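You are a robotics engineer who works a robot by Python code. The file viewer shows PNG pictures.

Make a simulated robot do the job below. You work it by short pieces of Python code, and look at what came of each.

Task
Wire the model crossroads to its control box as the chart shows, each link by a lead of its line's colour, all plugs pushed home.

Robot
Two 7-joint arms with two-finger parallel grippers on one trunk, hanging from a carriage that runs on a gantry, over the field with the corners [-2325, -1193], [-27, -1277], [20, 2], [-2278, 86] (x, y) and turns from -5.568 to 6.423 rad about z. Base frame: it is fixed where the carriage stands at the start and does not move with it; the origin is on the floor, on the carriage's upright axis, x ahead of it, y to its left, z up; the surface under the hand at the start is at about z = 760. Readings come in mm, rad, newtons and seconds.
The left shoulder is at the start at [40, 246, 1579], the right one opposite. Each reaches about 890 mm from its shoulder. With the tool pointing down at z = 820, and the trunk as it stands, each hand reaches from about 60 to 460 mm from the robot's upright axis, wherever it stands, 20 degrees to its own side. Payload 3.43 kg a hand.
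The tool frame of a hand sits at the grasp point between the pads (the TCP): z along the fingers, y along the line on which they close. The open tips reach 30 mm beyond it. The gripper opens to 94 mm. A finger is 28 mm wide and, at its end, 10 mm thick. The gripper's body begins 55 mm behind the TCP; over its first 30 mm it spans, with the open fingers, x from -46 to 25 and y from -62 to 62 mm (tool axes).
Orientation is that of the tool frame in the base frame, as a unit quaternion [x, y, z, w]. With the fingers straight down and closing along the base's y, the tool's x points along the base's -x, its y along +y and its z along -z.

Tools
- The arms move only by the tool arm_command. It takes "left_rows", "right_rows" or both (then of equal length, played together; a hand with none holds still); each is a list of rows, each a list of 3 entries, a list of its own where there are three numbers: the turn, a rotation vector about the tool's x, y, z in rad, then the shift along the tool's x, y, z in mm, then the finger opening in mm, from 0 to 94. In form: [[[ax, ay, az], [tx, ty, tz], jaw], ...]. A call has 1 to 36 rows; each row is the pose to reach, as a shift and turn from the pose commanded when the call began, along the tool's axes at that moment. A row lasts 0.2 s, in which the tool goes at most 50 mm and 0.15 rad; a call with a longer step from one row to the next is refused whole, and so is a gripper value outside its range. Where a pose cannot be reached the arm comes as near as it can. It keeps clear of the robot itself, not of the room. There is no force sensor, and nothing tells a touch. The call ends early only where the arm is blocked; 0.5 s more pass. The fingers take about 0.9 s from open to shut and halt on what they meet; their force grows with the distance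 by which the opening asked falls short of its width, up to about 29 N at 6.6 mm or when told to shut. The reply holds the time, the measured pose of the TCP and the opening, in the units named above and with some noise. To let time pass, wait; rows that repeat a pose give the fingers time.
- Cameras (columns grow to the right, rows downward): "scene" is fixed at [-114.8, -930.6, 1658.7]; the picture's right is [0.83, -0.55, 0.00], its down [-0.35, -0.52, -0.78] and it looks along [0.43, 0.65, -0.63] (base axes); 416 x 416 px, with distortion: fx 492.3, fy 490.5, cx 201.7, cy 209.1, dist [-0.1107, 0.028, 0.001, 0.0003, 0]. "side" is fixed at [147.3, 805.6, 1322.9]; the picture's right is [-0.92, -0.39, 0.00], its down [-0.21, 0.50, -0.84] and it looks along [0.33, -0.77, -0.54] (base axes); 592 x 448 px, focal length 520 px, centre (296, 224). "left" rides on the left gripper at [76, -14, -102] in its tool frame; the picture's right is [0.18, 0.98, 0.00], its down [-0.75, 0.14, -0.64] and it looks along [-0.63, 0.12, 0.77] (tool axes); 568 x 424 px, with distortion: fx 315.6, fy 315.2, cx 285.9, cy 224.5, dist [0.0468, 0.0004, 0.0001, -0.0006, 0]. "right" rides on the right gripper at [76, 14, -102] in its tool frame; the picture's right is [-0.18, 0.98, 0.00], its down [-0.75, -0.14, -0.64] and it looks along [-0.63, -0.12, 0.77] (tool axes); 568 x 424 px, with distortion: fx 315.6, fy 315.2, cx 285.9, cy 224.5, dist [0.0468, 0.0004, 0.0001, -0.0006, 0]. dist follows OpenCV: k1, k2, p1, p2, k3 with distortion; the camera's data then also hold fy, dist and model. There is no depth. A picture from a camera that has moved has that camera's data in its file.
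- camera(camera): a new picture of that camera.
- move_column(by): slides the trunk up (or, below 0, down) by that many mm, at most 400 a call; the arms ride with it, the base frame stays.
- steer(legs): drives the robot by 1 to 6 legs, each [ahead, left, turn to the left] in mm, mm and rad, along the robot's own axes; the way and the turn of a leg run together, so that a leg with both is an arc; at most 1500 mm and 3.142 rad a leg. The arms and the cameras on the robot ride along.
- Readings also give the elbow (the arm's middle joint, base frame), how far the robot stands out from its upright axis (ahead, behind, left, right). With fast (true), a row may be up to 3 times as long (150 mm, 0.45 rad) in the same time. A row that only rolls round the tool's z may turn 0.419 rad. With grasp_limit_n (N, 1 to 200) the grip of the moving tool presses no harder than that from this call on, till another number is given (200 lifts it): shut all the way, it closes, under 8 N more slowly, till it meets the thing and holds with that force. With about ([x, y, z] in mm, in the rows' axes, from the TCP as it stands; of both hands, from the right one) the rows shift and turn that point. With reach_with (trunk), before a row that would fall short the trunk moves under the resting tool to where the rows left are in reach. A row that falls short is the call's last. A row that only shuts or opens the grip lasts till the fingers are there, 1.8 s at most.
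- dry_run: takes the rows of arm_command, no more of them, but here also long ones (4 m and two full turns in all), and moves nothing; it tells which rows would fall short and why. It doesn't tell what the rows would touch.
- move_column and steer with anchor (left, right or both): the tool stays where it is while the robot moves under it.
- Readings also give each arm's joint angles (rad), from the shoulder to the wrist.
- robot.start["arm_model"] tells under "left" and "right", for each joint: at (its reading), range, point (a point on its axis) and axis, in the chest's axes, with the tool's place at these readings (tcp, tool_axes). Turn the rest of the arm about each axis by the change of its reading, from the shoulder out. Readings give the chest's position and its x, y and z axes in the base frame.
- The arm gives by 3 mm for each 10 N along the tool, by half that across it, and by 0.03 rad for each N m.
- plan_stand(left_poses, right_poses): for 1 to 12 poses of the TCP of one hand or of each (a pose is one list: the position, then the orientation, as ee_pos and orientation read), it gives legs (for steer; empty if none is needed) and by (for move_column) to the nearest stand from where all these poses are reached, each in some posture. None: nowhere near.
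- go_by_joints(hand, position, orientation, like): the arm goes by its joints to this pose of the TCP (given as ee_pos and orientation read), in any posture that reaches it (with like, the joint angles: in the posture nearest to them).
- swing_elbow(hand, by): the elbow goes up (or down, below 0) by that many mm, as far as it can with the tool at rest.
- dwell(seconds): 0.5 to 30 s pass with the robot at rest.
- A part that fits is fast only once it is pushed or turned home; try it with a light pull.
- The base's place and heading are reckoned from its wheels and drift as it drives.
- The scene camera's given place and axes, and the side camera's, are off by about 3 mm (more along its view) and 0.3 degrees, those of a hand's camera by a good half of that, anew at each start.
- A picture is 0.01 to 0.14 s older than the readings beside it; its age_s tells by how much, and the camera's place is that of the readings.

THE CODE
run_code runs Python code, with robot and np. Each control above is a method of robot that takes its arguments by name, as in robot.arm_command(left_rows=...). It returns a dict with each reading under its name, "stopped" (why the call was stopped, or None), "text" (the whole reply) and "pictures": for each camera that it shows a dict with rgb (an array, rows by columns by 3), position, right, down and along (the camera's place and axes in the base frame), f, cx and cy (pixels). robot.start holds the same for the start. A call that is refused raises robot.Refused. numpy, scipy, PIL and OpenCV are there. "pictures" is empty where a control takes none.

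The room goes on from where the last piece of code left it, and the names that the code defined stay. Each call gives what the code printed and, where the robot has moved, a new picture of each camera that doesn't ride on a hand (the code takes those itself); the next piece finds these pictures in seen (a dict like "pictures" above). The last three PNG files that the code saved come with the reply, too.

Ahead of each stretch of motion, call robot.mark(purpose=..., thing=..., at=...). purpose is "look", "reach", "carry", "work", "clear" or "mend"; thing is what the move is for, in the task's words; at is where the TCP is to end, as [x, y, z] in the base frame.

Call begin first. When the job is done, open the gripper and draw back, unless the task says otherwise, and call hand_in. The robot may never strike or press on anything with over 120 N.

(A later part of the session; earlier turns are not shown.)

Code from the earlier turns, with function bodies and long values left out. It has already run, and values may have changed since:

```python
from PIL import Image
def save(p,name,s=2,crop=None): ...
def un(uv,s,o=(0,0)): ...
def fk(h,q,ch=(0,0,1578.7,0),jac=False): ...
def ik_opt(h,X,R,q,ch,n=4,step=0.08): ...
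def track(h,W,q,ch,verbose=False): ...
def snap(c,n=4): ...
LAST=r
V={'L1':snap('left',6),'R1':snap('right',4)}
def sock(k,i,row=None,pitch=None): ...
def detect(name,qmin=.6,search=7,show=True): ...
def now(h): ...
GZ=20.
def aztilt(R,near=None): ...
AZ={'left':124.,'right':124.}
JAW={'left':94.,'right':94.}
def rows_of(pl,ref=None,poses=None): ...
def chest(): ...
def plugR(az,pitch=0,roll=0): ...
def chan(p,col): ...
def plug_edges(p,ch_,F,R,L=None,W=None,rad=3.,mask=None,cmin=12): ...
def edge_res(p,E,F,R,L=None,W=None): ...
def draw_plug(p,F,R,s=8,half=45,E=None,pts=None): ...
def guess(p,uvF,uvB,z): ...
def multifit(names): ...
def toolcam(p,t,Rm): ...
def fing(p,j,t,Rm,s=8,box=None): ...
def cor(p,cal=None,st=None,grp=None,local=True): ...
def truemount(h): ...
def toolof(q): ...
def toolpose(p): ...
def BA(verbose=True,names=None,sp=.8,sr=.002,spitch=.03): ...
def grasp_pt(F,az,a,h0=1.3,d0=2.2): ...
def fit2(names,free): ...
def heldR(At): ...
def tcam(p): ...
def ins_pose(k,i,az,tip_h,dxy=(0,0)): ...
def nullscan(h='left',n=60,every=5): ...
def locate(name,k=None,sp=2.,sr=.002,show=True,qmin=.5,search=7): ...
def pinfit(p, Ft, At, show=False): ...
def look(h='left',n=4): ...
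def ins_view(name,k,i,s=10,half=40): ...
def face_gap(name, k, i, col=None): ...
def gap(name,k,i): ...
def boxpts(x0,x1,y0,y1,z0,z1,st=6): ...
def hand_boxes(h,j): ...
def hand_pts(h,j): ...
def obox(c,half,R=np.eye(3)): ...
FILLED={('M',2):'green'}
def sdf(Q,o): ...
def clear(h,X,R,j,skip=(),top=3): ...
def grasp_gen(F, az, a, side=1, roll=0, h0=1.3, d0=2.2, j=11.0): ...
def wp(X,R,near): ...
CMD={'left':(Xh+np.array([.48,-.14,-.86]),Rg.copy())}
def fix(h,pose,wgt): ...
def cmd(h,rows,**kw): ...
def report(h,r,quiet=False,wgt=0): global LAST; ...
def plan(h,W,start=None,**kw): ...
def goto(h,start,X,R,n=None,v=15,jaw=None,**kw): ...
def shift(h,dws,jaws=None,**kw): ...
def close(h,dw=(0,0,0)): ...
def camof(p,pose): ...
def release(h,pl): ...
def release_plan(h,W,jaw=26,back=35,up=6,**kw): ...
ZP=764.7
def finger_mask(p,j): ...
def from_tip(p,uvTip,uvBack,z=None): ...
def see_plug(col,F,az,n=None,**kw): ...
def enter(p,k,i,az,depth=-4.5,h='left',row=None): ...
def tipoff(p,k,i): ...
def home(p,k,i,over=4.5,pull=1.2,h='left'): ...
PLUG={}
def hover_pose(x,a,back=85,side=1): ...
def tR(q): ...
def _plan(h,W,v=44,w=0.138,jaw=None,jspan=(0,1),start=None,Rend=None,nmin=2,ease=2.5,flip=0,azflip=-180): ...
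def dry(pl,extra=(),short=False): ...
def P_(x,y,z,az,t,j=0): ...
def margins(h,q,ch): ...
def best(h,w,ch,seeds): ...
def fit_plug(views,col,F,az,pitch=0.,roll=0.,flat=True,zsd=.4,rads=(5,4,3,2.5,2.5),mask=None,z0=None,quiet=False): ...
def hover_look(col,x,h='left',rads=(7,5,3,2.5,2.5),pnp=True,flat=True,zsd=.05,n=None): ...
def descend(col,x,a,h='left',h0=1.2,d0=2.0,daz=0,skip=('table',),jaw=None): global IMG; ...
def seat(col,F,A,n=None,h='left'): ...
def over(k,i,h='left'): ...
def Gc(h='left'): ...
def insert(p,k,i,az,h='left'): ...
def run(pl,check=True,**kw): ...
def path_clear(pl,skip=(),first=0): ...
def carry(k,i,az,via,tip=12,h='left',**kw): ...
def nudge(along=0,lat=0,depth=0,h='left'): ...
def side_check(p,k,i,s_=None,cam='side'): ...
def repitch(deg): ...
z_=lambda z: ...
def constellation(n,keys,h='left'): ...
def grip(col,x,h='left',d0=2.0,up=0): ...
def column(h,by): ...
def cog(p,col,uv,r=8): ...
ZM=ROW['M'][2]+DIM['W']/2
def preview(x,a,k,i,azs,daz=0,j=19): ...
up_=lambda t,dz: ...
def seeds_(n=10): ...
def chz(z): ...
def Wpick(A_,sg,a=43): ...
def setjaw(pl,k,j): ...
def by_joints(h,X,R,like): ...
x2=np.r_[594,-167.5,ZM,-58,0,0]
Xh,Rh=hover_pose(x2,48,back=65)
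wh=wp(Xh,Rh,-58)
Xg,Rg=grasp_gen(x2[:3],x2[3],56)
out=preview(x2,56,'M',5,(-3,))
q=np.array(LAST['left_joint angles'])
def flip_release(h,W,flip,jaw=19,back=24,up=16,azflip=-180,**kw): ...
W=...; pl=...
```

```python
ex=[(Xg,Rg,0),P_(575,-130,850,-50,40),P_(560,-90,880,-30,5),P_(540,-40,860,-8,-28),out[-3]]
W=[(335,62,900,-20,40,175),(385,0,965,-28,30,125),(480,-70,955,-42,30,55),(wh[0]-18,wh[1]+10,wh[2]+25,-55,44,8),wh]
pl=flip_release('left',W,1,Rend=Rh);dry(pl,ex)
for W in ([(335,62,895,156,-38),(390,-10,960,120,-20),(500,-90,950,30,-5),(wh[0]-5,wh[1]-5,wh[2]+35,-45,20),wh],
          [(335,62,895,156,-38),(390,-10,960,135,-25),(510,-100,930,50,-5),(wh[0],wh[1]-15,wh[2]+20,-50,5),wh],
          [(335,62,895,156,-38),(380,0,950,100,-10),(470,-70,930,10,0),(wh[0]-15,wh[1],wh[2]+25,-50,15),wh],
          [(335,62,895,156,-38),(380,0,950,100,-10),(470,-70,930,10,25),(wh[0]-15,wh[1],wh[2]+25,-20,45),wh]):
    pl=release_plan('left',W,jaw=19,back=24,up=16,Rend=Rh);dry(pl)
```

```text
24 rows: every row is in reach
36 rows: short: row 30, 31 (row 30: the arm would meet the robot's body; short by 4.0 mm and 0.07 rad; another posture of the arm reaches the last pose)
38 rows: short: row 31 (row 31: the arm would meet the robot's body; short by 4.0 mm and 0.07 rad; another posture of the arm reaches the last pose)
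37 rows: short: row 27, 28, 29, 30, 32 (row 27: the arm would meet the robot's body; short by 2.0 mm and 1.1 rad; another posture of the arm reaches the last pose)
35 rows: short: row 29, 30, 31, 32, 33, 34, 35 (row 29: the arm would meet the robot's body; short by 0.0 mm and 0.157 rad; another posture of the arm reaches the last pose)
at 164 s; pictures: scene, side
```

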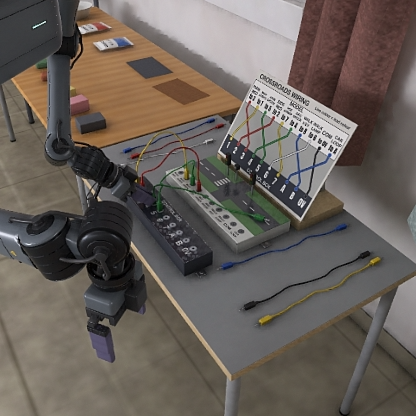

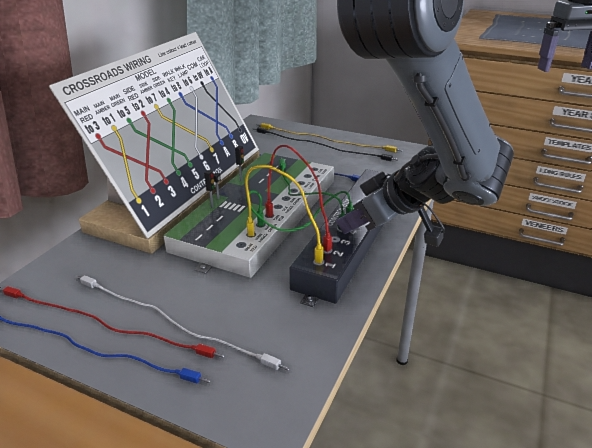

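```python
def trackp(poses,q=None,ch=None,n=2,every=3,h='left'):
    q=np.array(LAST[h+'_joint angles']) if q is None else q;ch=chest() if ch is None else ch;worst=9
    for i,ps in enumerate(poses):
        q,e=ik_opt(h,ps[0],ps[1],q,ch,n=n);m=margins(h,q,ch);worst=min(worst,m.min() if e<1 else -e)
        if every and(i%every==0 or i==len(poses)-1):print(i,'%.2f/%d e%.0f'%(m.min(),m.argmin(),e),q,'cam %.2f'%m[7],fk(h,q,ch)[2][3].round())
    return worst,q
def chain(pl,W,**kw):
    h=pl['h'];az0=AZ[h];AZ[h]=pl['az'];p2=plan(h,W,start=pl['poses'][-1][:2],**kw);AZ[h]=az0
    return dict(h=h,start=pl['start'],poses=pl['poses']+p2['poses'],az=p2['az'])
W=[(335,62,900,-20,40,175),(385,0,965,-28,30,125),(480,-70,955,-42,30,55),(wh[0]-18,wh[1]+10,wh[2]+25,-55,44,8),wh]
W2=[wp(Xg,Rg,-58),(580,-140,850,-55,45),(560,-90,880,-30,5),(540,-35,865,-6,-28),wp(*out[-3][:2],-3)]
for flip in (1,-1):
    pl=flip_release('left',W,flip,Rend=Rh);pl2=chain(pl,W2);print('flip',flip,len(pl['poses']));trackp(pl2['poses'],n=1);dry(pl2)
```

```text
flip 1 24
0 0.35/4 e0 [-0.73  0.49 -0.75  1.61  1.11 -0.35  0.85] cam 1.34 [ 247.  301. 1242.]
3 0.27/0 e0 [-0.89  0.69 -0.78  2.04  1.16 -0.54  0.89] cam 1.27 [ 291.  342. 1296.]
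6 0.28/3 e0 [-0.79  0.9  -0.82  2.23  1.13 -0.79  1.34] cam 1.30 [ 361.  329. 1311.]
9 0.25/3 e0 [-0.63  1.06 -0.86  2.26  0.96 -0.93  1.98] cam 1.49 [ 418.  303. 1324.]
12 0.25/6 e0 [-0.57  1.17 -0.75  2.23  0.58 -0.95  2.75] cam 1.64 [ 453.  289. 1347.]
15 0.00/6 e0 [-0.82  0.68 -0.03  2.16 -0.03 -0.86  3.  ] cam 1.65 [ 316.  326. 1283.]
18 0.00/6 e0 [-0.67  0.16  0.32  2.01 -0.38 -0.73  3.  ] cam 1.65 [ 187.  251. 1206.]
21 0.00/6 e0 [-0.41 -0.11  0.66  1.71 -0.66 -0.49  3.  ] cam 1.62 [ 159.  148. 1166.]
24 0.13/6 e0 [-0.23 -0.18  0.87  1.5  -0.79 -0.43  2.87] cam 1.61 [ 176.   92. 1153.]
27 0.23/1 e0 [-0.11 -0.17  0.89  1.35 -0.7  -0.43  2.76] cam 1.60 [ 199.   61. 1149.]
30 0.14/1 e0 [-0.13 -0.26  0.77  1.64 -0.36 -0.93  2.81] cam 1.65 [ 172.   46. 1153.]
33 0.22/1 e0 [-0.1  -0.18  0.57  1.66  0.22 -1.3   2.71] cam 1.58 [ 198.   46. 1149.]
36 0.29/6 e0 [-0.02 -0.    0.44  1.5   0.59 -1.63  2.71] cam 1.46 [ 261.   55. 1147.]
39 0.14/5 e0 [ 0.1   0.12  0.47  1.21  0.8  -1.87  2.67] cam 1.33 [ 318.   46. 1157.]
42 0.33/5 e0 [ 0.32  0.17  0.66  0.71  0.86 -1.67  2.52] cam 1.40 [ 372.    3. 1180.]
43 rows: every row is in reach
flip -1 32
0 0.35/4 e0 [-0.73  0.49 -0.75  1.61  1.11 -0.35  0.85] cam 1.34 [ 247.  301. 1242.]
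3 0.28/0 e0 [-0.87  0.67 -0.79  1.99  1.17 -0.51  0.55] cam 1.21 [ 283.  339. 1290.]
6 0.30/4 e0 [-0.82  0.85 -0.83  2.19  1.17 -0.72  0.18] cam 1.01 [ 344.  334. 1307.]
9 0.25/3 e0 [-0.65  1.01 -0.93  2.26  1.12 -0.89 -0.09] cam 0.84 [ 403.  308. 1315.]
12 0.26/3 e0 [-0.41  1.15 -1.1   2.25  0.97 -0.97 -0.23] cam 0.78 [ 455.  277. 1332.]
15 0.29/3 e0 [-0.16  1.27 -1.25  2.23  0.69 -0.99 -0.29] cam 0.77 [ 492.  252. 1359.]
18 0.33/3 e0 [-0.01  1.34 -1.28  2.19  0.41 -0.94 -0.43] cam 0.82 [ 508.  241. 1378.]
21 0.39/3 e0 [ 0.07  1.36 -1.26  2.13  0.22 -0.85 -0.68] cam 0.94 [ 515.  235. 1387.]
24 0.49/3 e0 [ 0.05  1.32 -1.25  2.02  0.31 -0.73 -1.14] cam 1.15 [ 512.  234. 1375.]
27 0.66/3 e0 [ 0.02  1.24 -1.25  1.85  0.47 -0.54 -1.61] cam 1.36 [ 501.  231. 1348.]
30 0.91/3 e0 [ 0.02  1.12 -1.24  1.6   0.53 -0.31 -1.93] cam 1.46 [ 486.  219. 1312.]
33 0.90/4 e0 [ 0.01  0.97 -1.18  1.39  0.57 -0.18 -1.99] cam 1.47 [ 462.  203. 1271.]
36 0.99/3 e0 [ 0.11  1.05 -1.2   1.52  0.31 -0.39 -1.85] cam 1.44 [ 487.  196. 1296.]
39 0.84/3 e0 [ 0.29  1.15 -1.18  1.67 -0.3  -0.6  -1.37] cam 1.28 [ 516.  185. 1332.]
42 0.65/4 e0 [ 0.51  1.12 -1.25  1.58 -0.82 -0.44 -0.9 ] cam 1.26 [ 532.  153. 1339.]
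45 0.44/4 e0 [ 0.66  1.07 -1.38  1.35 -1.02 -0.07 -0.71] cam 1.42 [ 540.  124. 1341.]
48 0.39/4 e0 [ 0.73  0.89 -1.59  0.89 -1.07  0.43 -0.75] cam 1.58 [ 529.   74. 1310.]
50 0.47/4 e0 [ 0.74  0.73 -1.8   0.61 -0.99  0.68 -0.76] cam 1.60 [ 507.   31. 1281.]
51 rows: short: row 20, 21, 22 (row 20: the arm would meet the robot's body; short by 2.0 mm and 0.367 rad; another posture of the arm reaches the last pose)
at 164 s; pictures: scene, side
```

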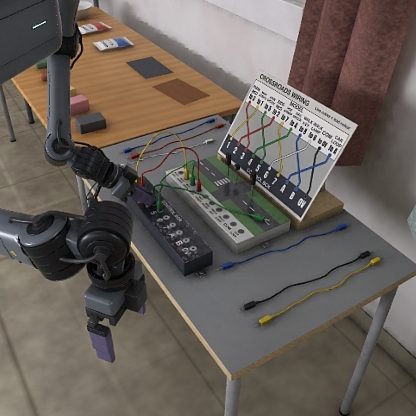

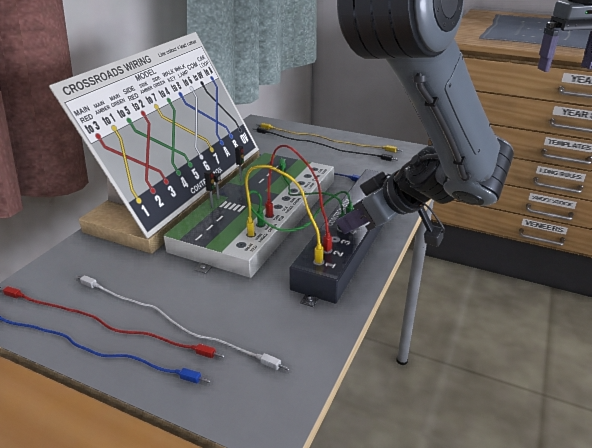

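```python
res=[]
for z,t,r1,r2,xx in [(965,30,125,55,0),(950,45,125,55,0),(950,45,150,80,20),(950,45,100,30,0),(940,50,140,70,30),(990,40,125,55,20),(940,20,140,60,30),(950,38,160,110,30)]:
  for az2 in (-42,-20):
    W=[(335,62,900,-20,43,175),(385+xx,0,z,-24,t,r1),(480+xx,-70,z-10,az2,t,r2),(wh[0]-18+xx/2,wh[1]+10,wh[2]+25,(az2-68)/2,46,r2*.2),wh]
    pl=flip_release('left',W,-1,Rend=Rh);print(z,t,r1,r2,xx,az2,end=' ');dry(pl)
```

```text
965 30 125 55 0 -42 32 rows: short: row 27, 28, 29, 30 (row 27: the arm would meet the robot's body; short by 1.0 mm and 0.524 rad; another posture of the arm reaches the last pose)
965 30 125 55 0 -20 32 rows: short: row 27, 28, 29, 30 (row 27: the arm would meet the robot's body; short by 1.0 mm and 0.384 rad; another posture of the arm reaches the last pose)
950 45 125 55 0 -42 31 rows: short: row 26, 27, 28, 29 (row 26: the arm would meet the robot's body; short by 1.0 mm and 0.559 rad; another posture of the arm reaches the last pose)
950 45 125 55 0 -20 31 rows: short: row 26, 27, 28, 29 (row 26: the arm would meet the robot's body; short by 1.0 mm and 0.384 rad; another posture of the arm reaches the last pose)
950 45 150 80 20 -42 31 rows: short: row 27, 28 (row 27: the arm would meet the robot's body; short by 1.0 mm and 0.332 rad; another posture of the arm reaches the last pose)
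950 45 150 80 20 -20 31 rows: short: row 26, 27, 28 (row 26: the arm would meet the robot's body; short by 1.0 mm and 0.384 rad; another posture of the arm reaches the last pose)
950 45 100 30 0 -42 31 rows: short: row 26, 27, 28, 29, 30 (row 26: the arm would meet the robot's body; short by 2.0 mm and 0.559 rad; another posture of the arm reaches the last pose)
950 45 100 30 0 -20 31 rows: short: row 26, 27, 28, 29, 30, 31 (row 26: the arm would meet the robot's body; short by 1.0 mm and 0.332 rad; another posture of the arm reaches the last pose)
940 50 140 70 30 -42 31 rows: short: row 27, 28 (row 27: the arm would meet the robot's body; short by 1.0 mm and 0.332 rad; another posture of the arm reaches the last pose)
940 50 140 70 30 -20 31 rows: short: row 26, 27, 28 (row 26: the arm would meet the robot's body; short by 1.0 mm and 0.367 rad; another posture of the arm reaches the last pose)
990 40 125 55 20 -42 31 rows: short: row 26, 27, 28, 29 (row 26: the arm would meet the robot's body; short by 2.0 mm and 0.559 rad; another posture of the arm reaches the last pose)
990 40 125 55 20 -20 31 rows: short: row 26, 27, 28, 29 (row 26: the arm would meet the robot's body; short by 1.0 mm and 0.401 rad; another posture of the arm reaches the last pose)
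940 20 140 60 30 -42 33 rows: short: row 28, 29, 30, 31 (row 28: the arm would meet the robot's body; short by 1.0 mm and 0.471 rad; another posture of the arm reaches the last pose)
940 20 140 60 30 -20 33 rows: short: row 28, 29, 30, 31 (row 28: the arm would meet the robot's body; short by 0.0 mm and 0.367 rad; another posture of the arm reaches the last pose)
950 38 160 110 30 -42 32 rows: short: row 27, 28, 29 (row 27: the arm would meet the robot's body; short by 1.0 mm and 0.454 rad; another posture of the arm reaches the last pose)
950 38 160 110 30 -20 31 rows: short: row 27, 28 (row 27: the arm would meet the robot's body; short by 0.0 mm and 0.262 rad; another posture of the arm reaches the last pose)
at 164 s; pictures: scene, side
```

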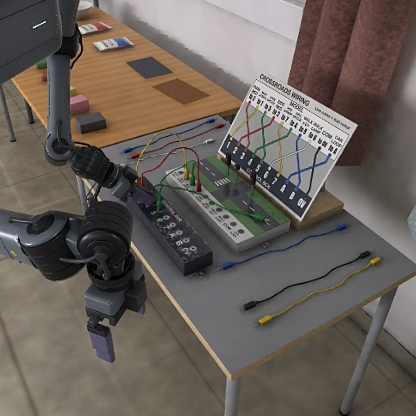

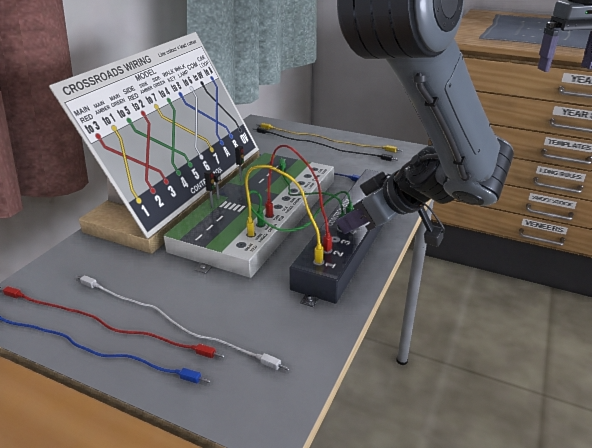

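```python
_rows_old=rows_of
def rows_of(pl,ref=None,poses=None):
    rows=_rows_old(pl,ref,poses);prev=np.zeros(3)
    for r_ in rows:
        v=np.array(r_[0]);a=np.linalg.norm(v)
        if a>1e-6:
            v2=v*(1-2*np.pi/a)
            if np.linalg.norm(v2-prev)<np.linalg.norm(v-prev):v=v2
        r_[0]=[float(x) for x in v];prev=v
    return rows
W=[(335,62,900,-20,43,175),(390,0,960,-26,38,130),(485,-70,950,-40,38,60),(wh[0]-16,wh[1]+10,wh[2]+25,-54,46,10),wh]
pl=flip_release('left',W,-1,Rend=Rh);print([round(np.linalg.norm(r_[0]),2) for r_ in rows_of(pl)]);dry(pl);dry(chain(pl,W2))
```

```text
[np.float64(0.0), np.float64(0.0), np.float64(0.1), np.float64(0.24), np.float64(0.37), np.float64(0.5), np.float64(0.64), np.float64(0.77), np.float64(0.91), np.float64(1.04), np.float64(1.17), np.float64(1.31), np.float64(1.44), np.float64(1.58), np.float64(1.71), np.float64(1.84), np.float64(1.98), np.float64(2.11), np.float64(2.25), np.float64(2.38), np.float64(2.51), np.float64(2.64), np.float64(2.77), np.float64(2.9), np.float64(3.03), np.float64(3.15), np.float64(3.28), np.float64(3.4), np.float64(3.52), np.float64(3.59), np.float64(3.61)]
31 rows: every row is in reach
50 rows: every row is in reach
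at 164 s; pictures: scene, side
```

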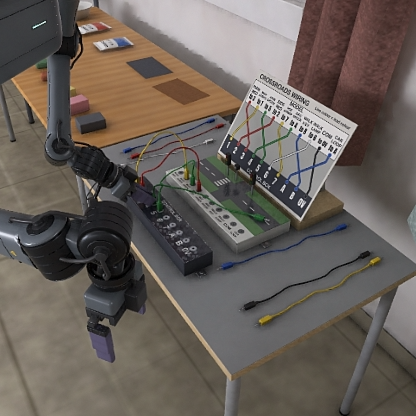

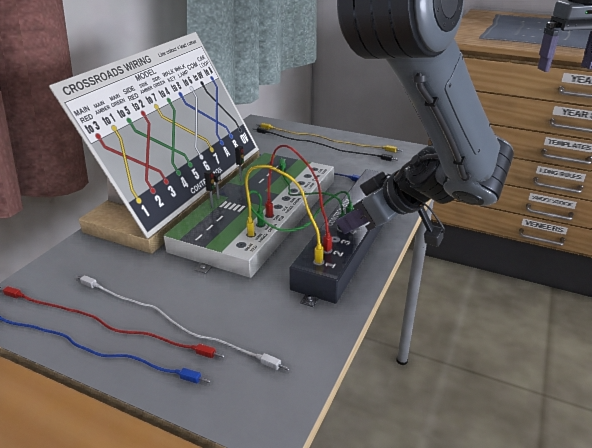

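```python
setjaw(pl,10,24);path_clear(pl,skip=('B3','box'))
def let_go(pl,thing1,thing2,h='left'):
    assert dry(pl)
    robot.mark(purpose='clear',thing=thing1,at=[float(a) for a in pl['poses'][min(4,len(pl['poses'])-1)][0]])
    cmd(h,[[[0,0,0],[0,0,0],float(pl['poses'][0][2])]])
    if thing2:robot.mark(purpose='reach',thing=thing2,at=[float(a) for a in pl['poses'][-1][0]])
    return run(pl,check=False)
r=let_go(pl,'green plug in socket 4','green lead, second plug')
n,x2=hover_look('green',x2)
```

```text
clearance [(13.1, 'B4', 0), (15.7, 'B4c', 0), (39.2, 'B1', 0), (57.3, 'model', 30)]
31 rows: every row is in reach
t=171.3 G [ 559. -112.  873.] az -58.0 tilt 48.0 jaw 23.9 q [-0.12  1.07 -1.05  1.58  0.48 -0.26 -2.02] chest 1490.1 read-cmd [ 0.2 -1.7  0.5] [ 0. -0. -0.]
L66 M9 B9  corr [-0.95  0.29  0.71] [0.   0.04 0.07] rms 0.02
pnp-cmd [-0.75 -1.29  1.17]
green F [ 593.89 -167.76  804.67] az/pitch/roll [-60.54   0.     0.  ] bias 0.50 rms 0.26 [55]
at 171 s; pictures: scene, side, a.png
```

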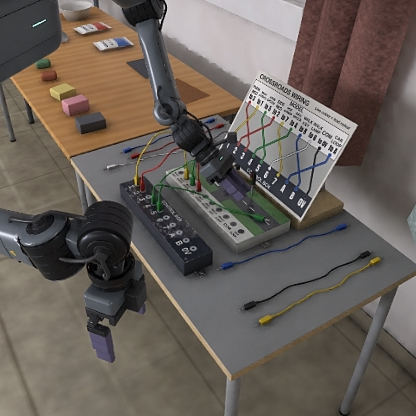

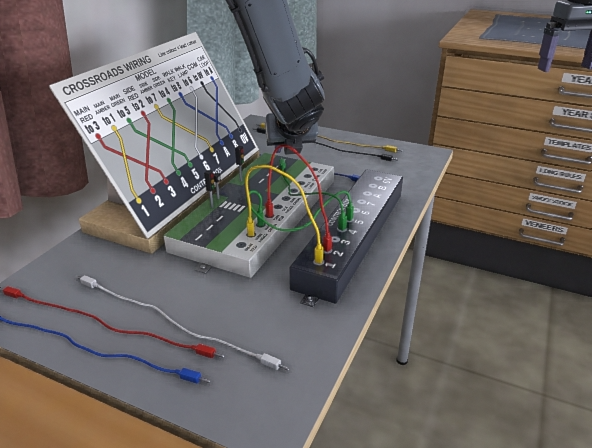

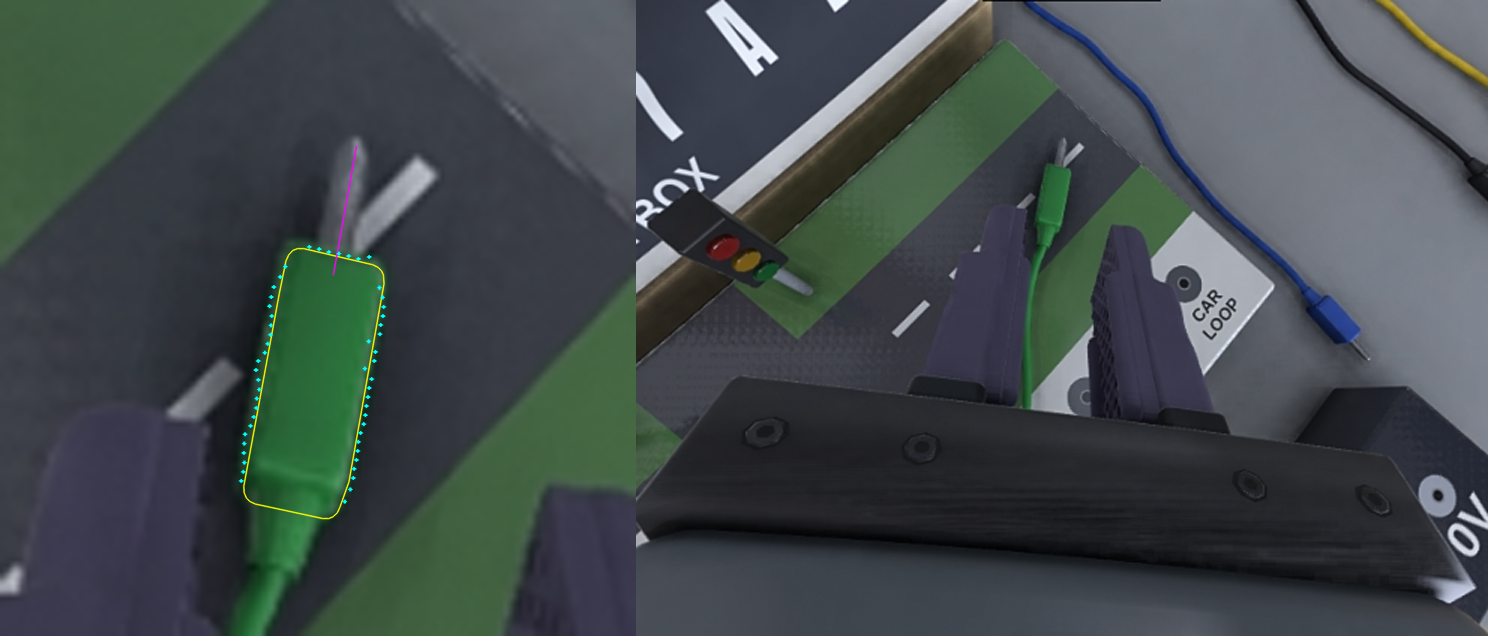

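```python
xf,_=fit_plug([camof(V[n],CMD['left'])],'green',x2[:3].copy(),x2[3],zsd=1,flat=False,mask=finger_mask(V[n],24))
x2=descend('green',x2,56,skip=('model',))
n=look();p=locate(n,qmin=.7);print('pnp-cmd',toolof(p)[0]-CMD['left'][0]);save(V[n]['rgb'],'c.png',2)
```

```text
green F [ 594.22 -168.31  804.73] az/pitch/roll [-60.48  -3.47   7.01] bias 0.11 rms 0.27 [55]
clearance [(32.5, 'post3', 5), (41.1, 'table', 5), (42.2, 'M3c', 5), (83.3, 'M3', 1)]
6 rows: every row is in reach
t=173.1 G [ 586. -151.  817.] az -60.6 tilt 56.0 jaw 23.9 q [ 0.    0.81 -1.06  1.15  0.52  0.02 -2.05] chest 1490.1 read-cmd [1.2 0.6 0.1] [ 0.1 -0.  -0.1]
green F [ 593.74 -168.67  804.67] az/pitch/roll [-60.67  -0.    -0.  ] bias -0.43 rms 0.24 [77]
in tool F [-0.03  0.66 42.73] A [0.56 0.   0.83]
L68 M9  corr [-1.09 -0.48  0.61] [-0.  0. -0.] rms 0.00
pnp-cmd [0.08 0.11 0.71]
at 173 s; pictures: scene, side, a.png, c.png
```

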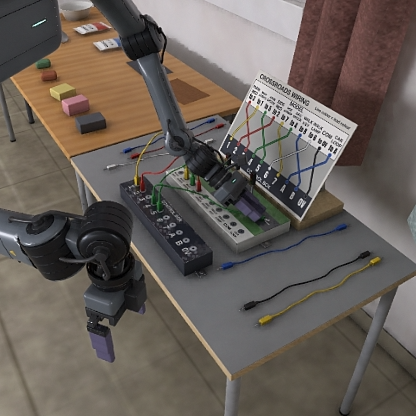

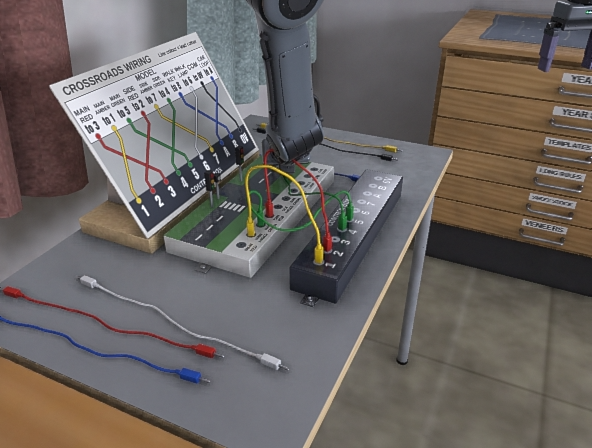

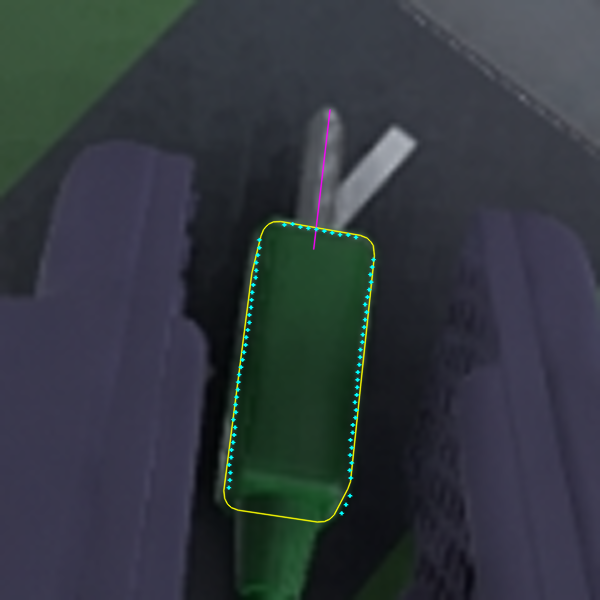

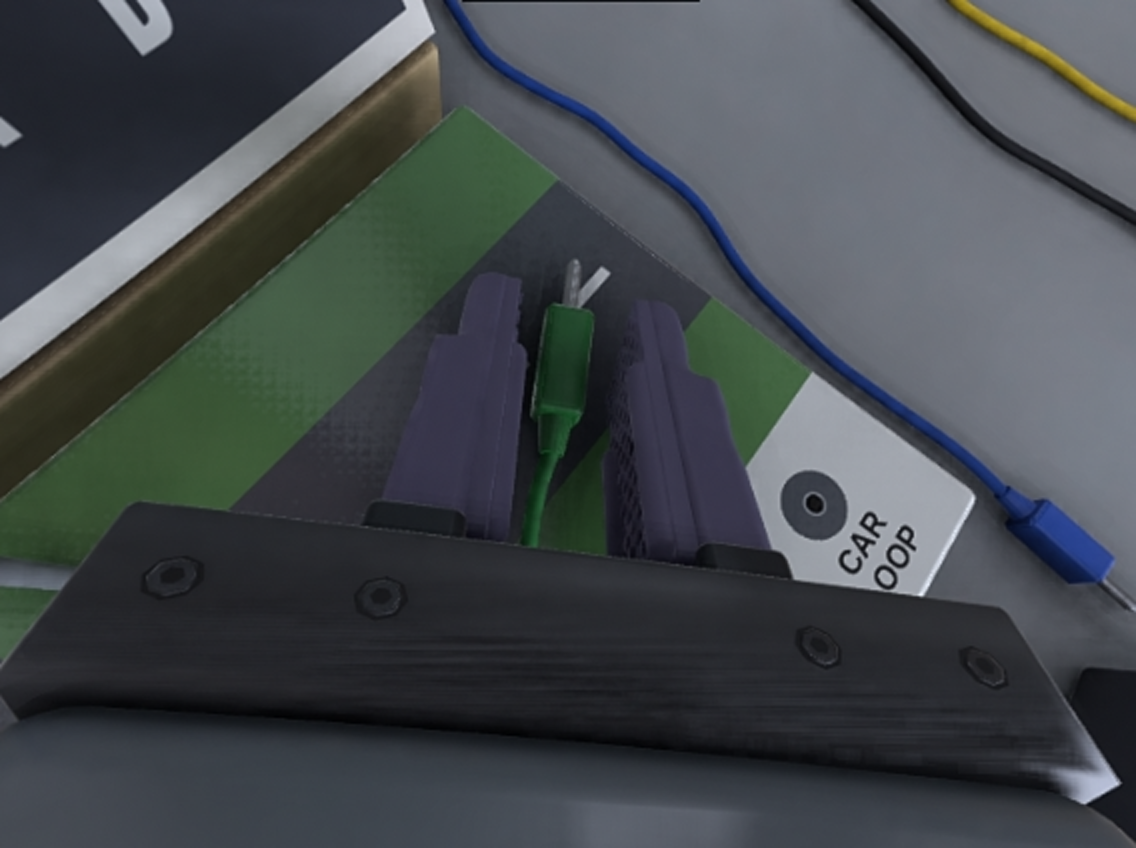

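```python
n=grip('green',x2,up=0)
im0=np.array(Image.open('a.png'));save(im0,'b.png',.8)
n,p=carry('M',5,-3,[(580,-143,848,-58,47),(555,-95,882,-38,8),(535,-35,868,-8,-28)],v=40)
save(V[n]['rgb'],'c.png',2)
```

```text
t=174.2 G [ 587. -154.  817.] az -60.5 tilt 56.0 jaw 11.0 q [ 0.    0.81 -1.06  1.15  0.52  0.02 -2.05] chest 1490.1 read-cmd [ 1.8 -1.5 -0. ] [ 0.1 -0.2  0. ]
seat [-0.49 -0.09 -0.  ] {'F': array([-0.7 , -0.09, 41.74]), 'A': array([ 0.56, -0.  ,  0.83]), 'col': 'green'} tip corner behind face 1.5
at home [(20.7, 'post3'), (28.7, 'chart'), (28.8, 'post2')]
clearance [(24.5, 'model', 1), (31.2, 'post3', 16), (43.1, 'chart', 16), (64.0, 'table', 1)]
17 rows: every row is in reach
t=178.1 G [533. -24. 845.] az -3.0 tilt -33.8 jaw 11.0 q [ 0.56  0.78 -1.09  0.61 -1.36  0.19 -1.06] chest 1491.2 read-cmd [-0.7  1.4  0.2] [ 0.1 -0.2 -0. ]
L70 M2 M3 M4 M5 M6 M7 M8 M9  corr [ 0.29 -0.56  0.32] [-0.16  0.    0.09] rms 0.43
pnp-cmd [-0.34  0.81  0.5 ]
tip - socket [-0.2   0.8  12.43] lean deg [ 0.21 -0.08]
at 178 s; pictures: scene, side, b.png, a.png, c.png
```

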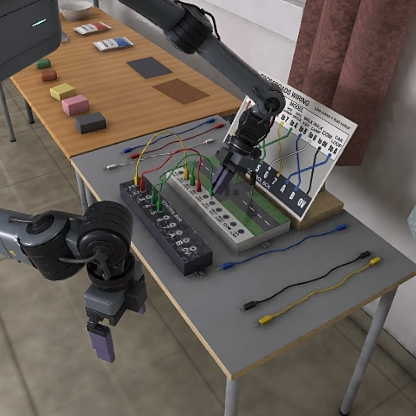

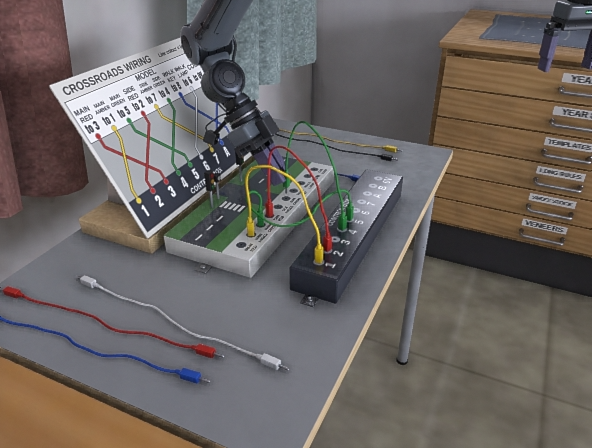

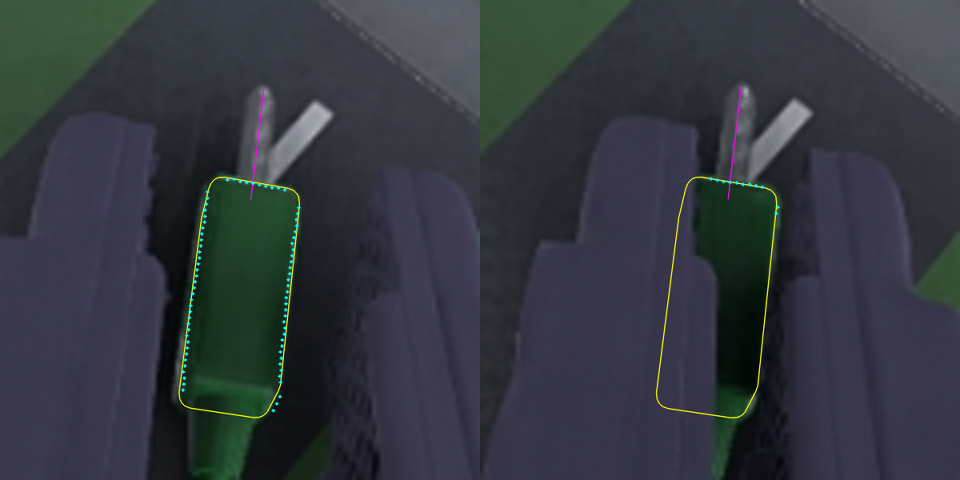

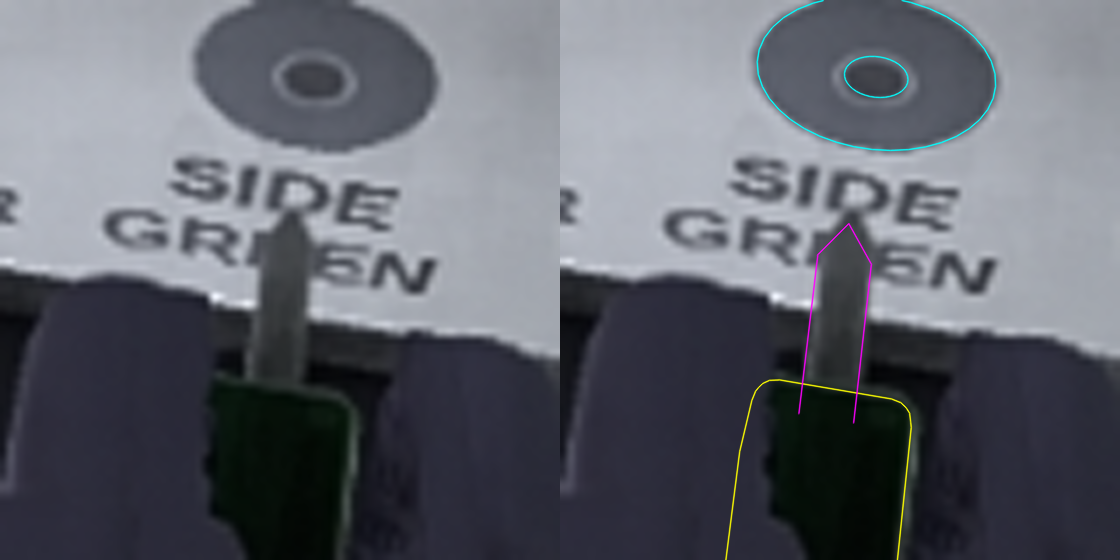

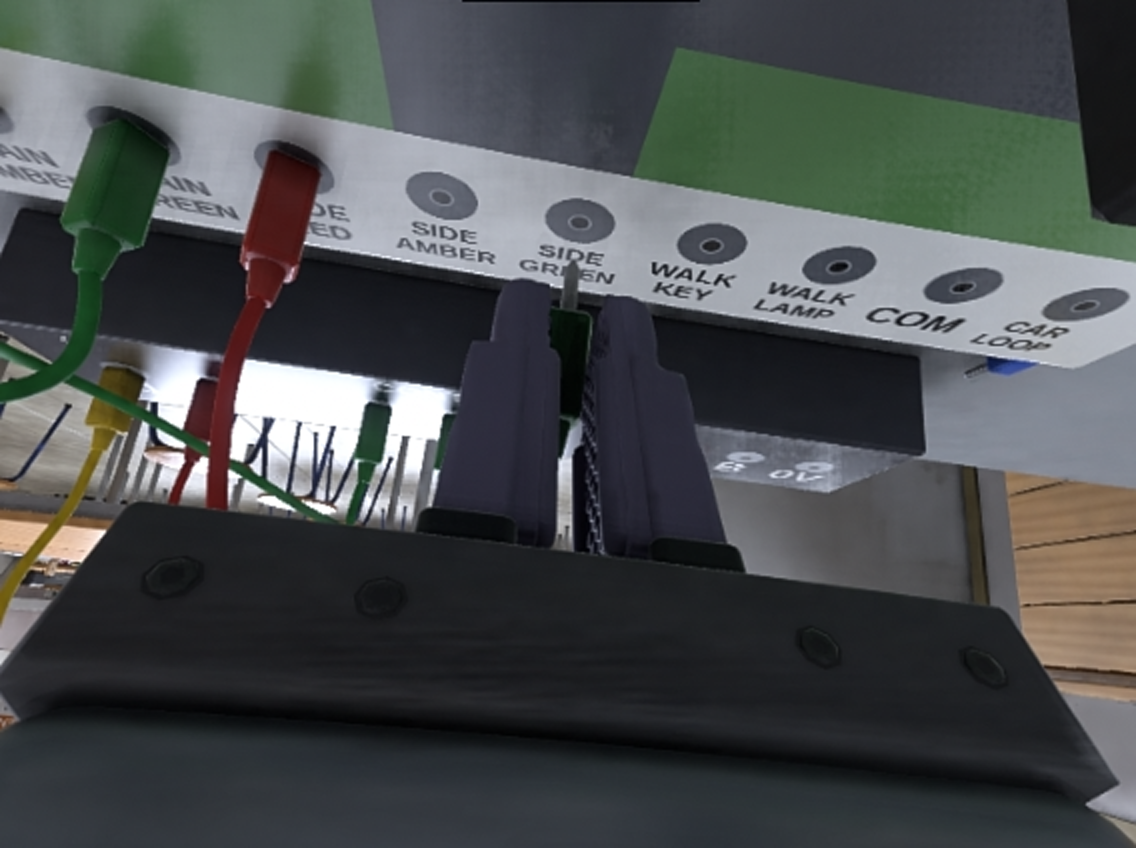

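```python
_detect=detect
def detect(*a,**k):return [o for o in _detect(*a,**k) if (o[0],o[1]) not in FILLED]
p=locate(n,k='M');nudge(.7,.25);print(tipoff(p,'M',5))
n,p=insert(p,'M',5,-3)
```

```text
L70 M4 M5 M6 M7 M8 M9  corr [ 0.43 -0.61  0.38] [-0.14  0.    0.  ] rms 0.04
[-0.06  0.53 11.79]
t=179.1 G [532. -25. 829.] az -3.2 tilt -33.9 jaw 11.0 q [ 0.64  0.71 -1.33  0.47 -1.29  0.37 -1.06] chest 1490.7 read-cmd [-1.1  1.2 -0.1] [ 0.  -0.2 -0.2]
L71 M4 M5 M6 M7 M8  corr [ 1.79 -1.    0.42] [ 0.   -0.    0.01] rms 0.03
tip - socket [ 0.83  0.01 -4.42] lean deg [0.12 0.05]
t=180.3 G [535. -26. 817.] az -2.9 tilt -34.4 jaw 11.0 q [ 0.7   0.61 -1.64  0.33 -1.2   0.64 -1.01] chest 1491.1 read-cmd [ 0.8 -0.4  3.9] [-0.1  0.4  0.1]
L72 M4 M6 M7 M8  corr [-0.51  0.81  0.74] [ 0.05 -0.   -0.05] rms 0.04
tip - socket [  0.75   0.02 -16.05] lean deg [-0.44 -0.05]
profile -1.5:13,17,18 -1.2:12,17,16 -0.9:12,17,16 -0.6:12,17,17 -0.3:15,20,19 0.0:19,25,23 0.3:22,29,26 0.6:17,24,20 0.9:8,16,11 1.2:3,13,7 1.5:3,13,6 1.8:4,14,7
t=180.9 G [534. -26. 817.] az -3.1 tilt -34.0 jaw 11.0 q [ 0.69  0.67 -1.58  0.43 -1.19  0.56 -0.98] chest 1489.1 read-cmd [ 0.3 -0.1 -0.9] [ 0.  -0.1 -0.1]
L73 M4 M6 M7 M8  corr [-0.4   0.29 -0.03] [ 0.04 -0.   -0.01] rms 0.03
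tip - socket [  0.79   0.02 -16.02] lean deg [0.02 0.07]
profile -1.5:10,14,14 -1.2:9,14,14 -0.9:9,14,14 -0.6:9,14,14 -0.3:11,16,15 0.0:14,20,18 0.3:18,25,22 0.6:17,25,21 0.9:10,18,13 1.2:4,13,7 1.5:3,13,6 1.8:4,13,6
rose under the pull 0.03
at 181 s; pictures: scene, side, a.png
```

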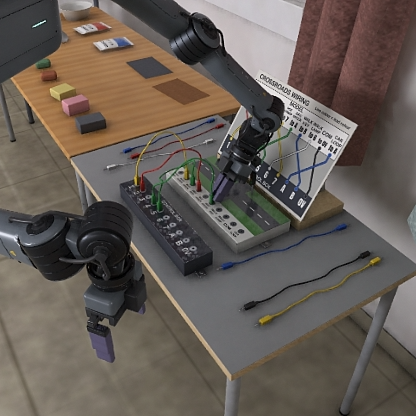

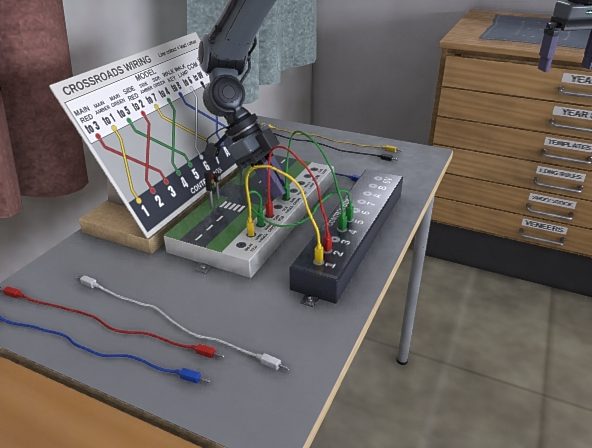

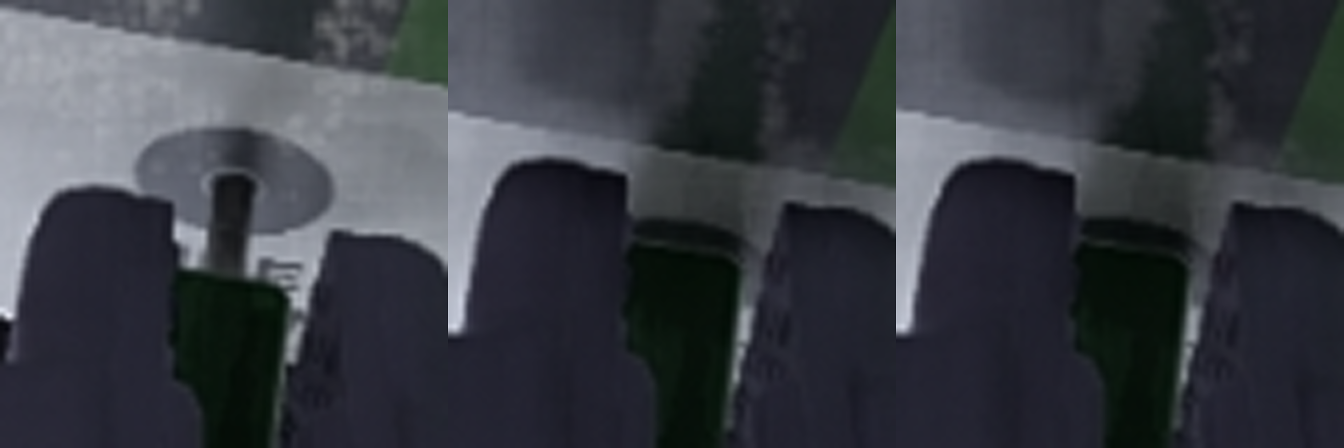

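```python
s1=snap('scene',8);s2=snap('side',8);c1,c2=cor(s1),cor(s2)
save(s2['rgb'],'b.png',6,(160,330,310,400))
F,az=guess(c2,un((562,728),2),un((522,714),2),ZP);print(F,az)
xw,E=fit_plug([c2],'white',F,az,zsd=.05,rads=(3,2,1.5,1.5))
save(draw_plug(c2,xw[:3],plugR(*xw[3:]),s=12,half=24,E=E[0]),'a.png',1)
```

```text
[364.17 347.94 764.7 ] 178.58854194497687
white F [365.84 350.41 764.7 ] az/pitch/roll [174.17   0.     0.  ] bias -0.05 rms 0.15 [25]
at 181 s; pictures: b.png, a.png
```

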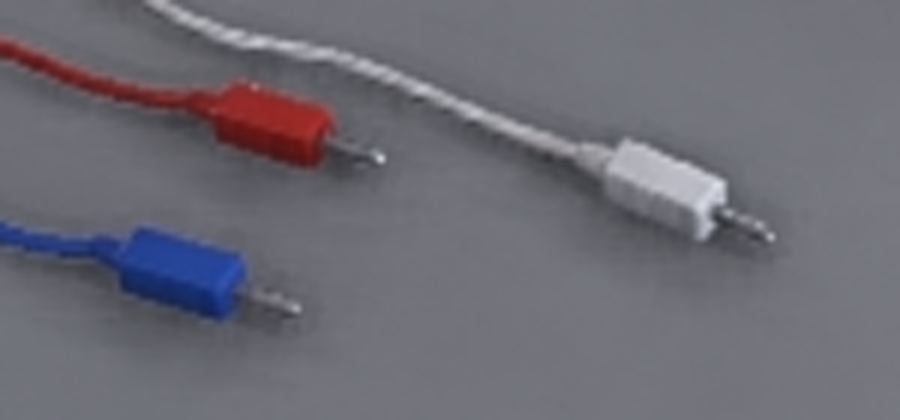

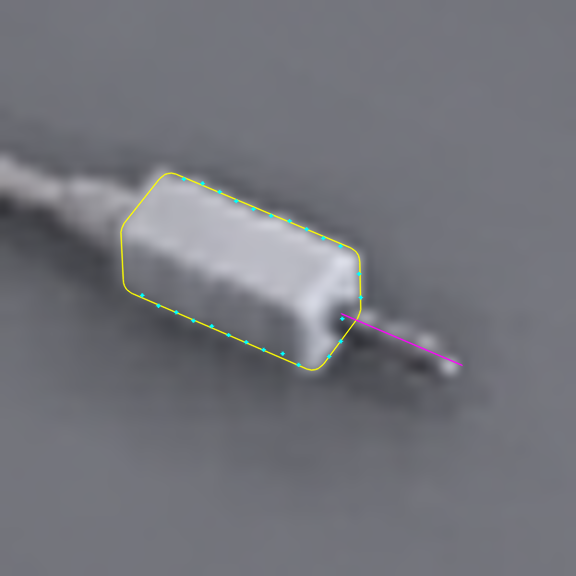

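```python
PLUG['Lwhiten']=xw.copy()
Xg,Rg=grasp_gen(xw[:3],xw[3],45);wg=wp(Xg,Rg,175);Xh,Rh=hover_pose(xw,37,back=65);wh=wp(Xh,Rh,175);print(np.round(wg),np.round(wh))
zc0=LAST['chest position'][2]
for zc in (1400,1360):
    D=zc0-zc
    W=[(566,-22,900,0,-27),(585,60,985,30,-12),(540,230,1000,105,8),(wh[0]+18,wh[1]-15,wh[2]+D+12,165,30),(wh[0],wh[1],wh[2]+D,*wh[3:])]
    pl=release_plan('left',W,jaw=19,back=24,up=22,Rend=Rh);path_clear(pl,skip=('M5','model'));print(zc);dry(pl)
    p2=chain(pl,[(wg[0],wg[1],wg[2]+D,*wg[3:])],v=26);dry(p2);w_,qg=trackp(p2['poses'],n=1,every=6)
    for z2 in (1570,1600):
        e=zc0-z2
        p3=chain(p2,[(a,b,c+e,d,f) for a,b,c,d,f in [(470,330,1090,175,-5),(515,240,1175,175,-35),(515,60,1185,175,-42),(535,-100,1130,165,-43),(520,-95,1082,160,-44),(455,-60,1025,162,-45),(385,-25,930,168,-45),(361,-17,822,170,-45)]]);dry(p3)
```

```text
[385. 348. 777. 174.  45.] [424. 344. 841. 174.  37.]
clearance [(23.5, 'post3', 0), (31.1, 'chart', 0), (34.8, 'post2', 0), (47.4, 'post1', 1)]
1400
29 rows: every row is in reach
35 rows: every row is in reach
0 0.28/4 e0 [ 0.7   0.72 -1.56  0.52 -1.19  0.53 -0.95] cam 1.56 [ 502.   31. 1278.]
6 0.66/4 e0 [ 0.56  1.56 -1.35  1.69 -0.81  0.15 -0.09] cam 1.52 [ 530.  236. 1463.]
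12 0.58/3 e0 [ 0.23  1.82 -1.36  1.93 -0.42 -0.06  0.69] cam 1.43 [ 511.  260. 1543.]
18 0.57/3 e0 [ 0.11  1.86 -1.42  1.94 -0.44 -0.09  1.45] cam 1.45 [ 511.  255. 1557.]
24 0.83/3 e0 [-0.04  1.68 -1.46  1.68 -0.46  0.24  2.1 ] cam 1.37 [ 520.  254. 1496.]
30 0.76/6 e0 [-0.12  1.47 -1.46  1.35 -0.51  0.6   2.24] cam 1.16 [ 510.  257. 1423.]
34 0.81/4 e0 [-0.06  1.24 -1.5   1.09 -0.65  0.69  2.13] cam 1.14 [ 490.  246. 1351.]
65 rows: short: row 28, 29, 30 (row 28: joint 4, 5 at its end (1 is at the shoulder); short by 7.0 mm and 0.0 rad; another posture of the arm reaches the last pose)
65 rows: every row is in reach
clearance [(23.5, 'post3', 0), (31.1, 'chart', 0), (34.8, 'post2', 0), (47.4, 'post1', 1)]
1360
29 rows: every row is in reach
35 rows: every row is in reach
0 0.28/4 e0 [ 0.7   0.72 -1.56  0.52 -1.19  0.53 -0.95] cam 1.56 [ 502.   31. 1278.]
6 0.66/4 e0 [ 0.56  1.56 -1.35  1.69 -0.81  0.15 -0.09] cam 1.52 [ 530.  236. 1463.]
12 0.58/3 e0 [ 0.23  1.82 -1.36  1.93 -0.42 -0.06  0.69] cam 1.43 [ 511.  260. 1543.]
18 0.57/3 e0 [ 0.11  1.87 -1.42  1.94 -0.44 -0.09  1.45] cam 1.45 [ 511.  255. 1558.]
24 0.74/3 e0 [ 0.04  1.78 -1.52  1.77 -0.47  0.25  2.09] cam 1.37 [ 516.  256. 1530.]
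30 0.74/6 e0 [-0.11  1.59 -1.49  1.49 -0.48  0.59  2.26] cam 1.16 [ 517.  257. 1465.]
34 0.82/6 e0 [-0.08  1.38 -1.5   1.28 -0.61  0.65  2.18] cam 1.14 [ 504.  254. 1396.]
65 rows: short: row 28, 29, 30 (row 28: joint 4, 5 at its end (1 is at the shoulder); short by 7.0 mm and 0.0 rad; another posture of the arm reaches the last pose)
65 rows: every row is in reach
at 181 s; pictures: scene, side
```

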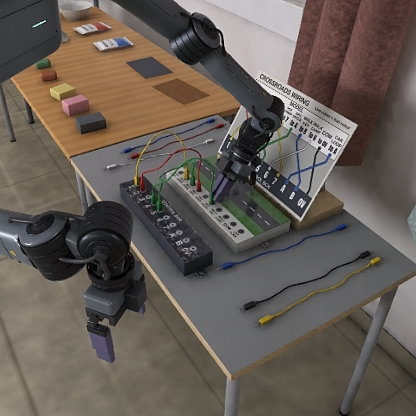

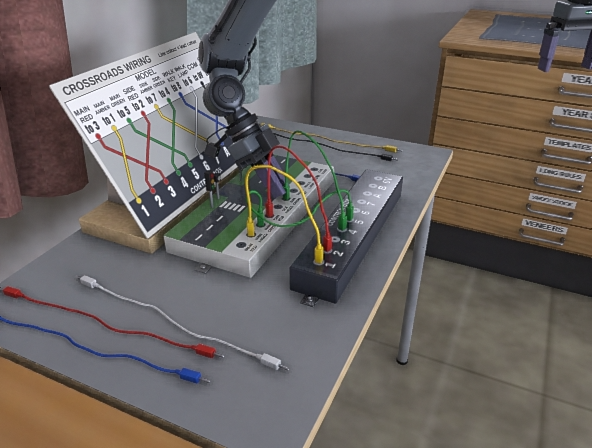

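```python
W=[(566,-22,900,0,-27),(585,70,975,32,-12),(535,245,965,110,10),(wh[0]+22,wh[1]-15,wh[2]+35,165,30),wh]
pl=release_plan('left',W,jaw=19,back=24,up=22,Rend=Rh);setjaw(pl,10,24);path_clear(pl,skip=('M5','model'));dry(pl)
p2=chain(pl,[wg],v=26);dry(p2);w_,qg=trackp(p2['poses'],n=1,every=6)
p2=chain(pl,[(wg[0],wg[1],wg[2]-15,wg[3],wg[4]+3)],v=26);dry(p2)
# distance of the hand from the arches (rough polylines)
ARCH={}
def arch(b,m,top=150,side=0):
    A=sock('B',b)+[0,0,30];B=sock('M',m)+[0,0,30];t=np.linspace(0,np.pi,30)[:,None];d=B-A;nrm=np.array([-d[1],d[0],0])/np.linalg.norm(d[:2])
    return A+d*(1-np.cos(t))/2+np.sin(t)*(np.array([0,0,top-30])+side*nrm)
ARCH={'y':arch(0,1),'r':arch(1,3),'g':arch(3,5)}
from scipy.spatial import cKDTree
def arch_clear(pl,first=0,skip=()):
    out={}
    for i,(X,R,j) in enumerate(pl['poses']):
        if i<first:continue
        T=cKDTree(np.vstack(hand_pts(pl['h'],max(j,11)))@R.T+X)
        for k,A in ARCH.items():
            if k in skip:continue
            d=T.query(A)[0].min()
            if d<out.get(k,(999,))[0]:out[k]=(round(float(d)),i)
    print('arches',out)
arch_clear(pl)
```

```text
clearance [(23.5, 'post3', 0), (31.1, 'chart', 0), (34.8, 'post2', 0), (47.4, 'post1', 1)]
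29 rows: every row is in reach
35 rows: every row is in reach
0 0.28/4 e0 [ 0.7   0.72 -1.56  0.52 -1.19  0.53 -0.95] cam 1.56 [ 502.   31. 1278.]
6 0.68/4 e0 [ 0.54  1.54 -1.36  1.66 -0.79  0.17 -0.1 ] cam 1.52 [ 531.  234. 1458.]
12 0.65/3 e0 [ 0.19  1.76 -1.36  1.87 -0.38 -0.07  0.67] cam 1.43 [ 517.  256. 1524.]
18 0.67/3 e0 [ 0.05  1.76 -1.39  1.85 -0.42 -0.1   1.44] cam 1.45 [ 519.  253. 1524.]
24 0.94/6 e0 [-0.05  1.51 -1.43  1.49 -0.48  0.25  2.07] cam 1.37 [ 516.  253. 1439.]
30 0.86/6 e0 [-0.04  1.15 -1.51  0.92 -0.59  0.69  2.14] cam 1.13 [ 479.  236. 1321.]
34 0.43/3 e0 [ 0.04  0.83 -1.87  0.47 -0.4   1.    2.31] cam 0.87 [ 427.  194. 1238.]
35 rows: short: row 34, 35 (row 34: the arm is stretched; short by 4.0 mm and 0.0 rad; the last pose is in reach with the trunk moved by -100.0 mm)
arches {'y': (67, 12), 'r': (51, 0), 'g': (10, 0)}
at 181 s; pictures: scene, side
```

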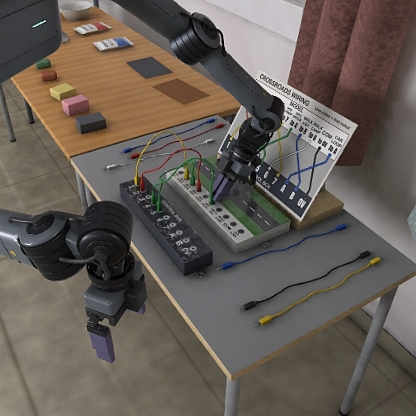

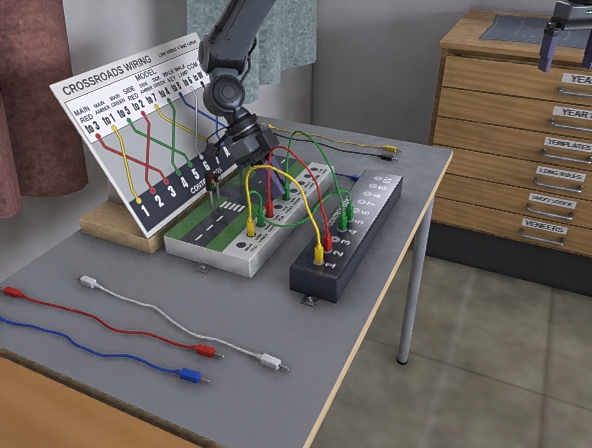

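```python
r=let_go(pl,'green plug in SIDE GREEN','white lead, first plug')
n,xw=hover_look('white',xw)
```

```text
29 rows: every row is in reach
t=188.0 G [424. 344. 841.] az 174.1 tilt 37.0 jaw 23.9 q [ 0.07  1.25 -1.72  1.07 -0.4   0.66  2.29] chest 1486.3 read-cmd [ 0.4 -0.2  0.7] [-0.1 -0.  -0.1]
white F [365.61 350.87 764.7 ] az/pitch/roll [173.15   0.    -0.  ] bias 0.00 rms 0.15 [55]
at 188 s; pictures: scene, side, a.png
```

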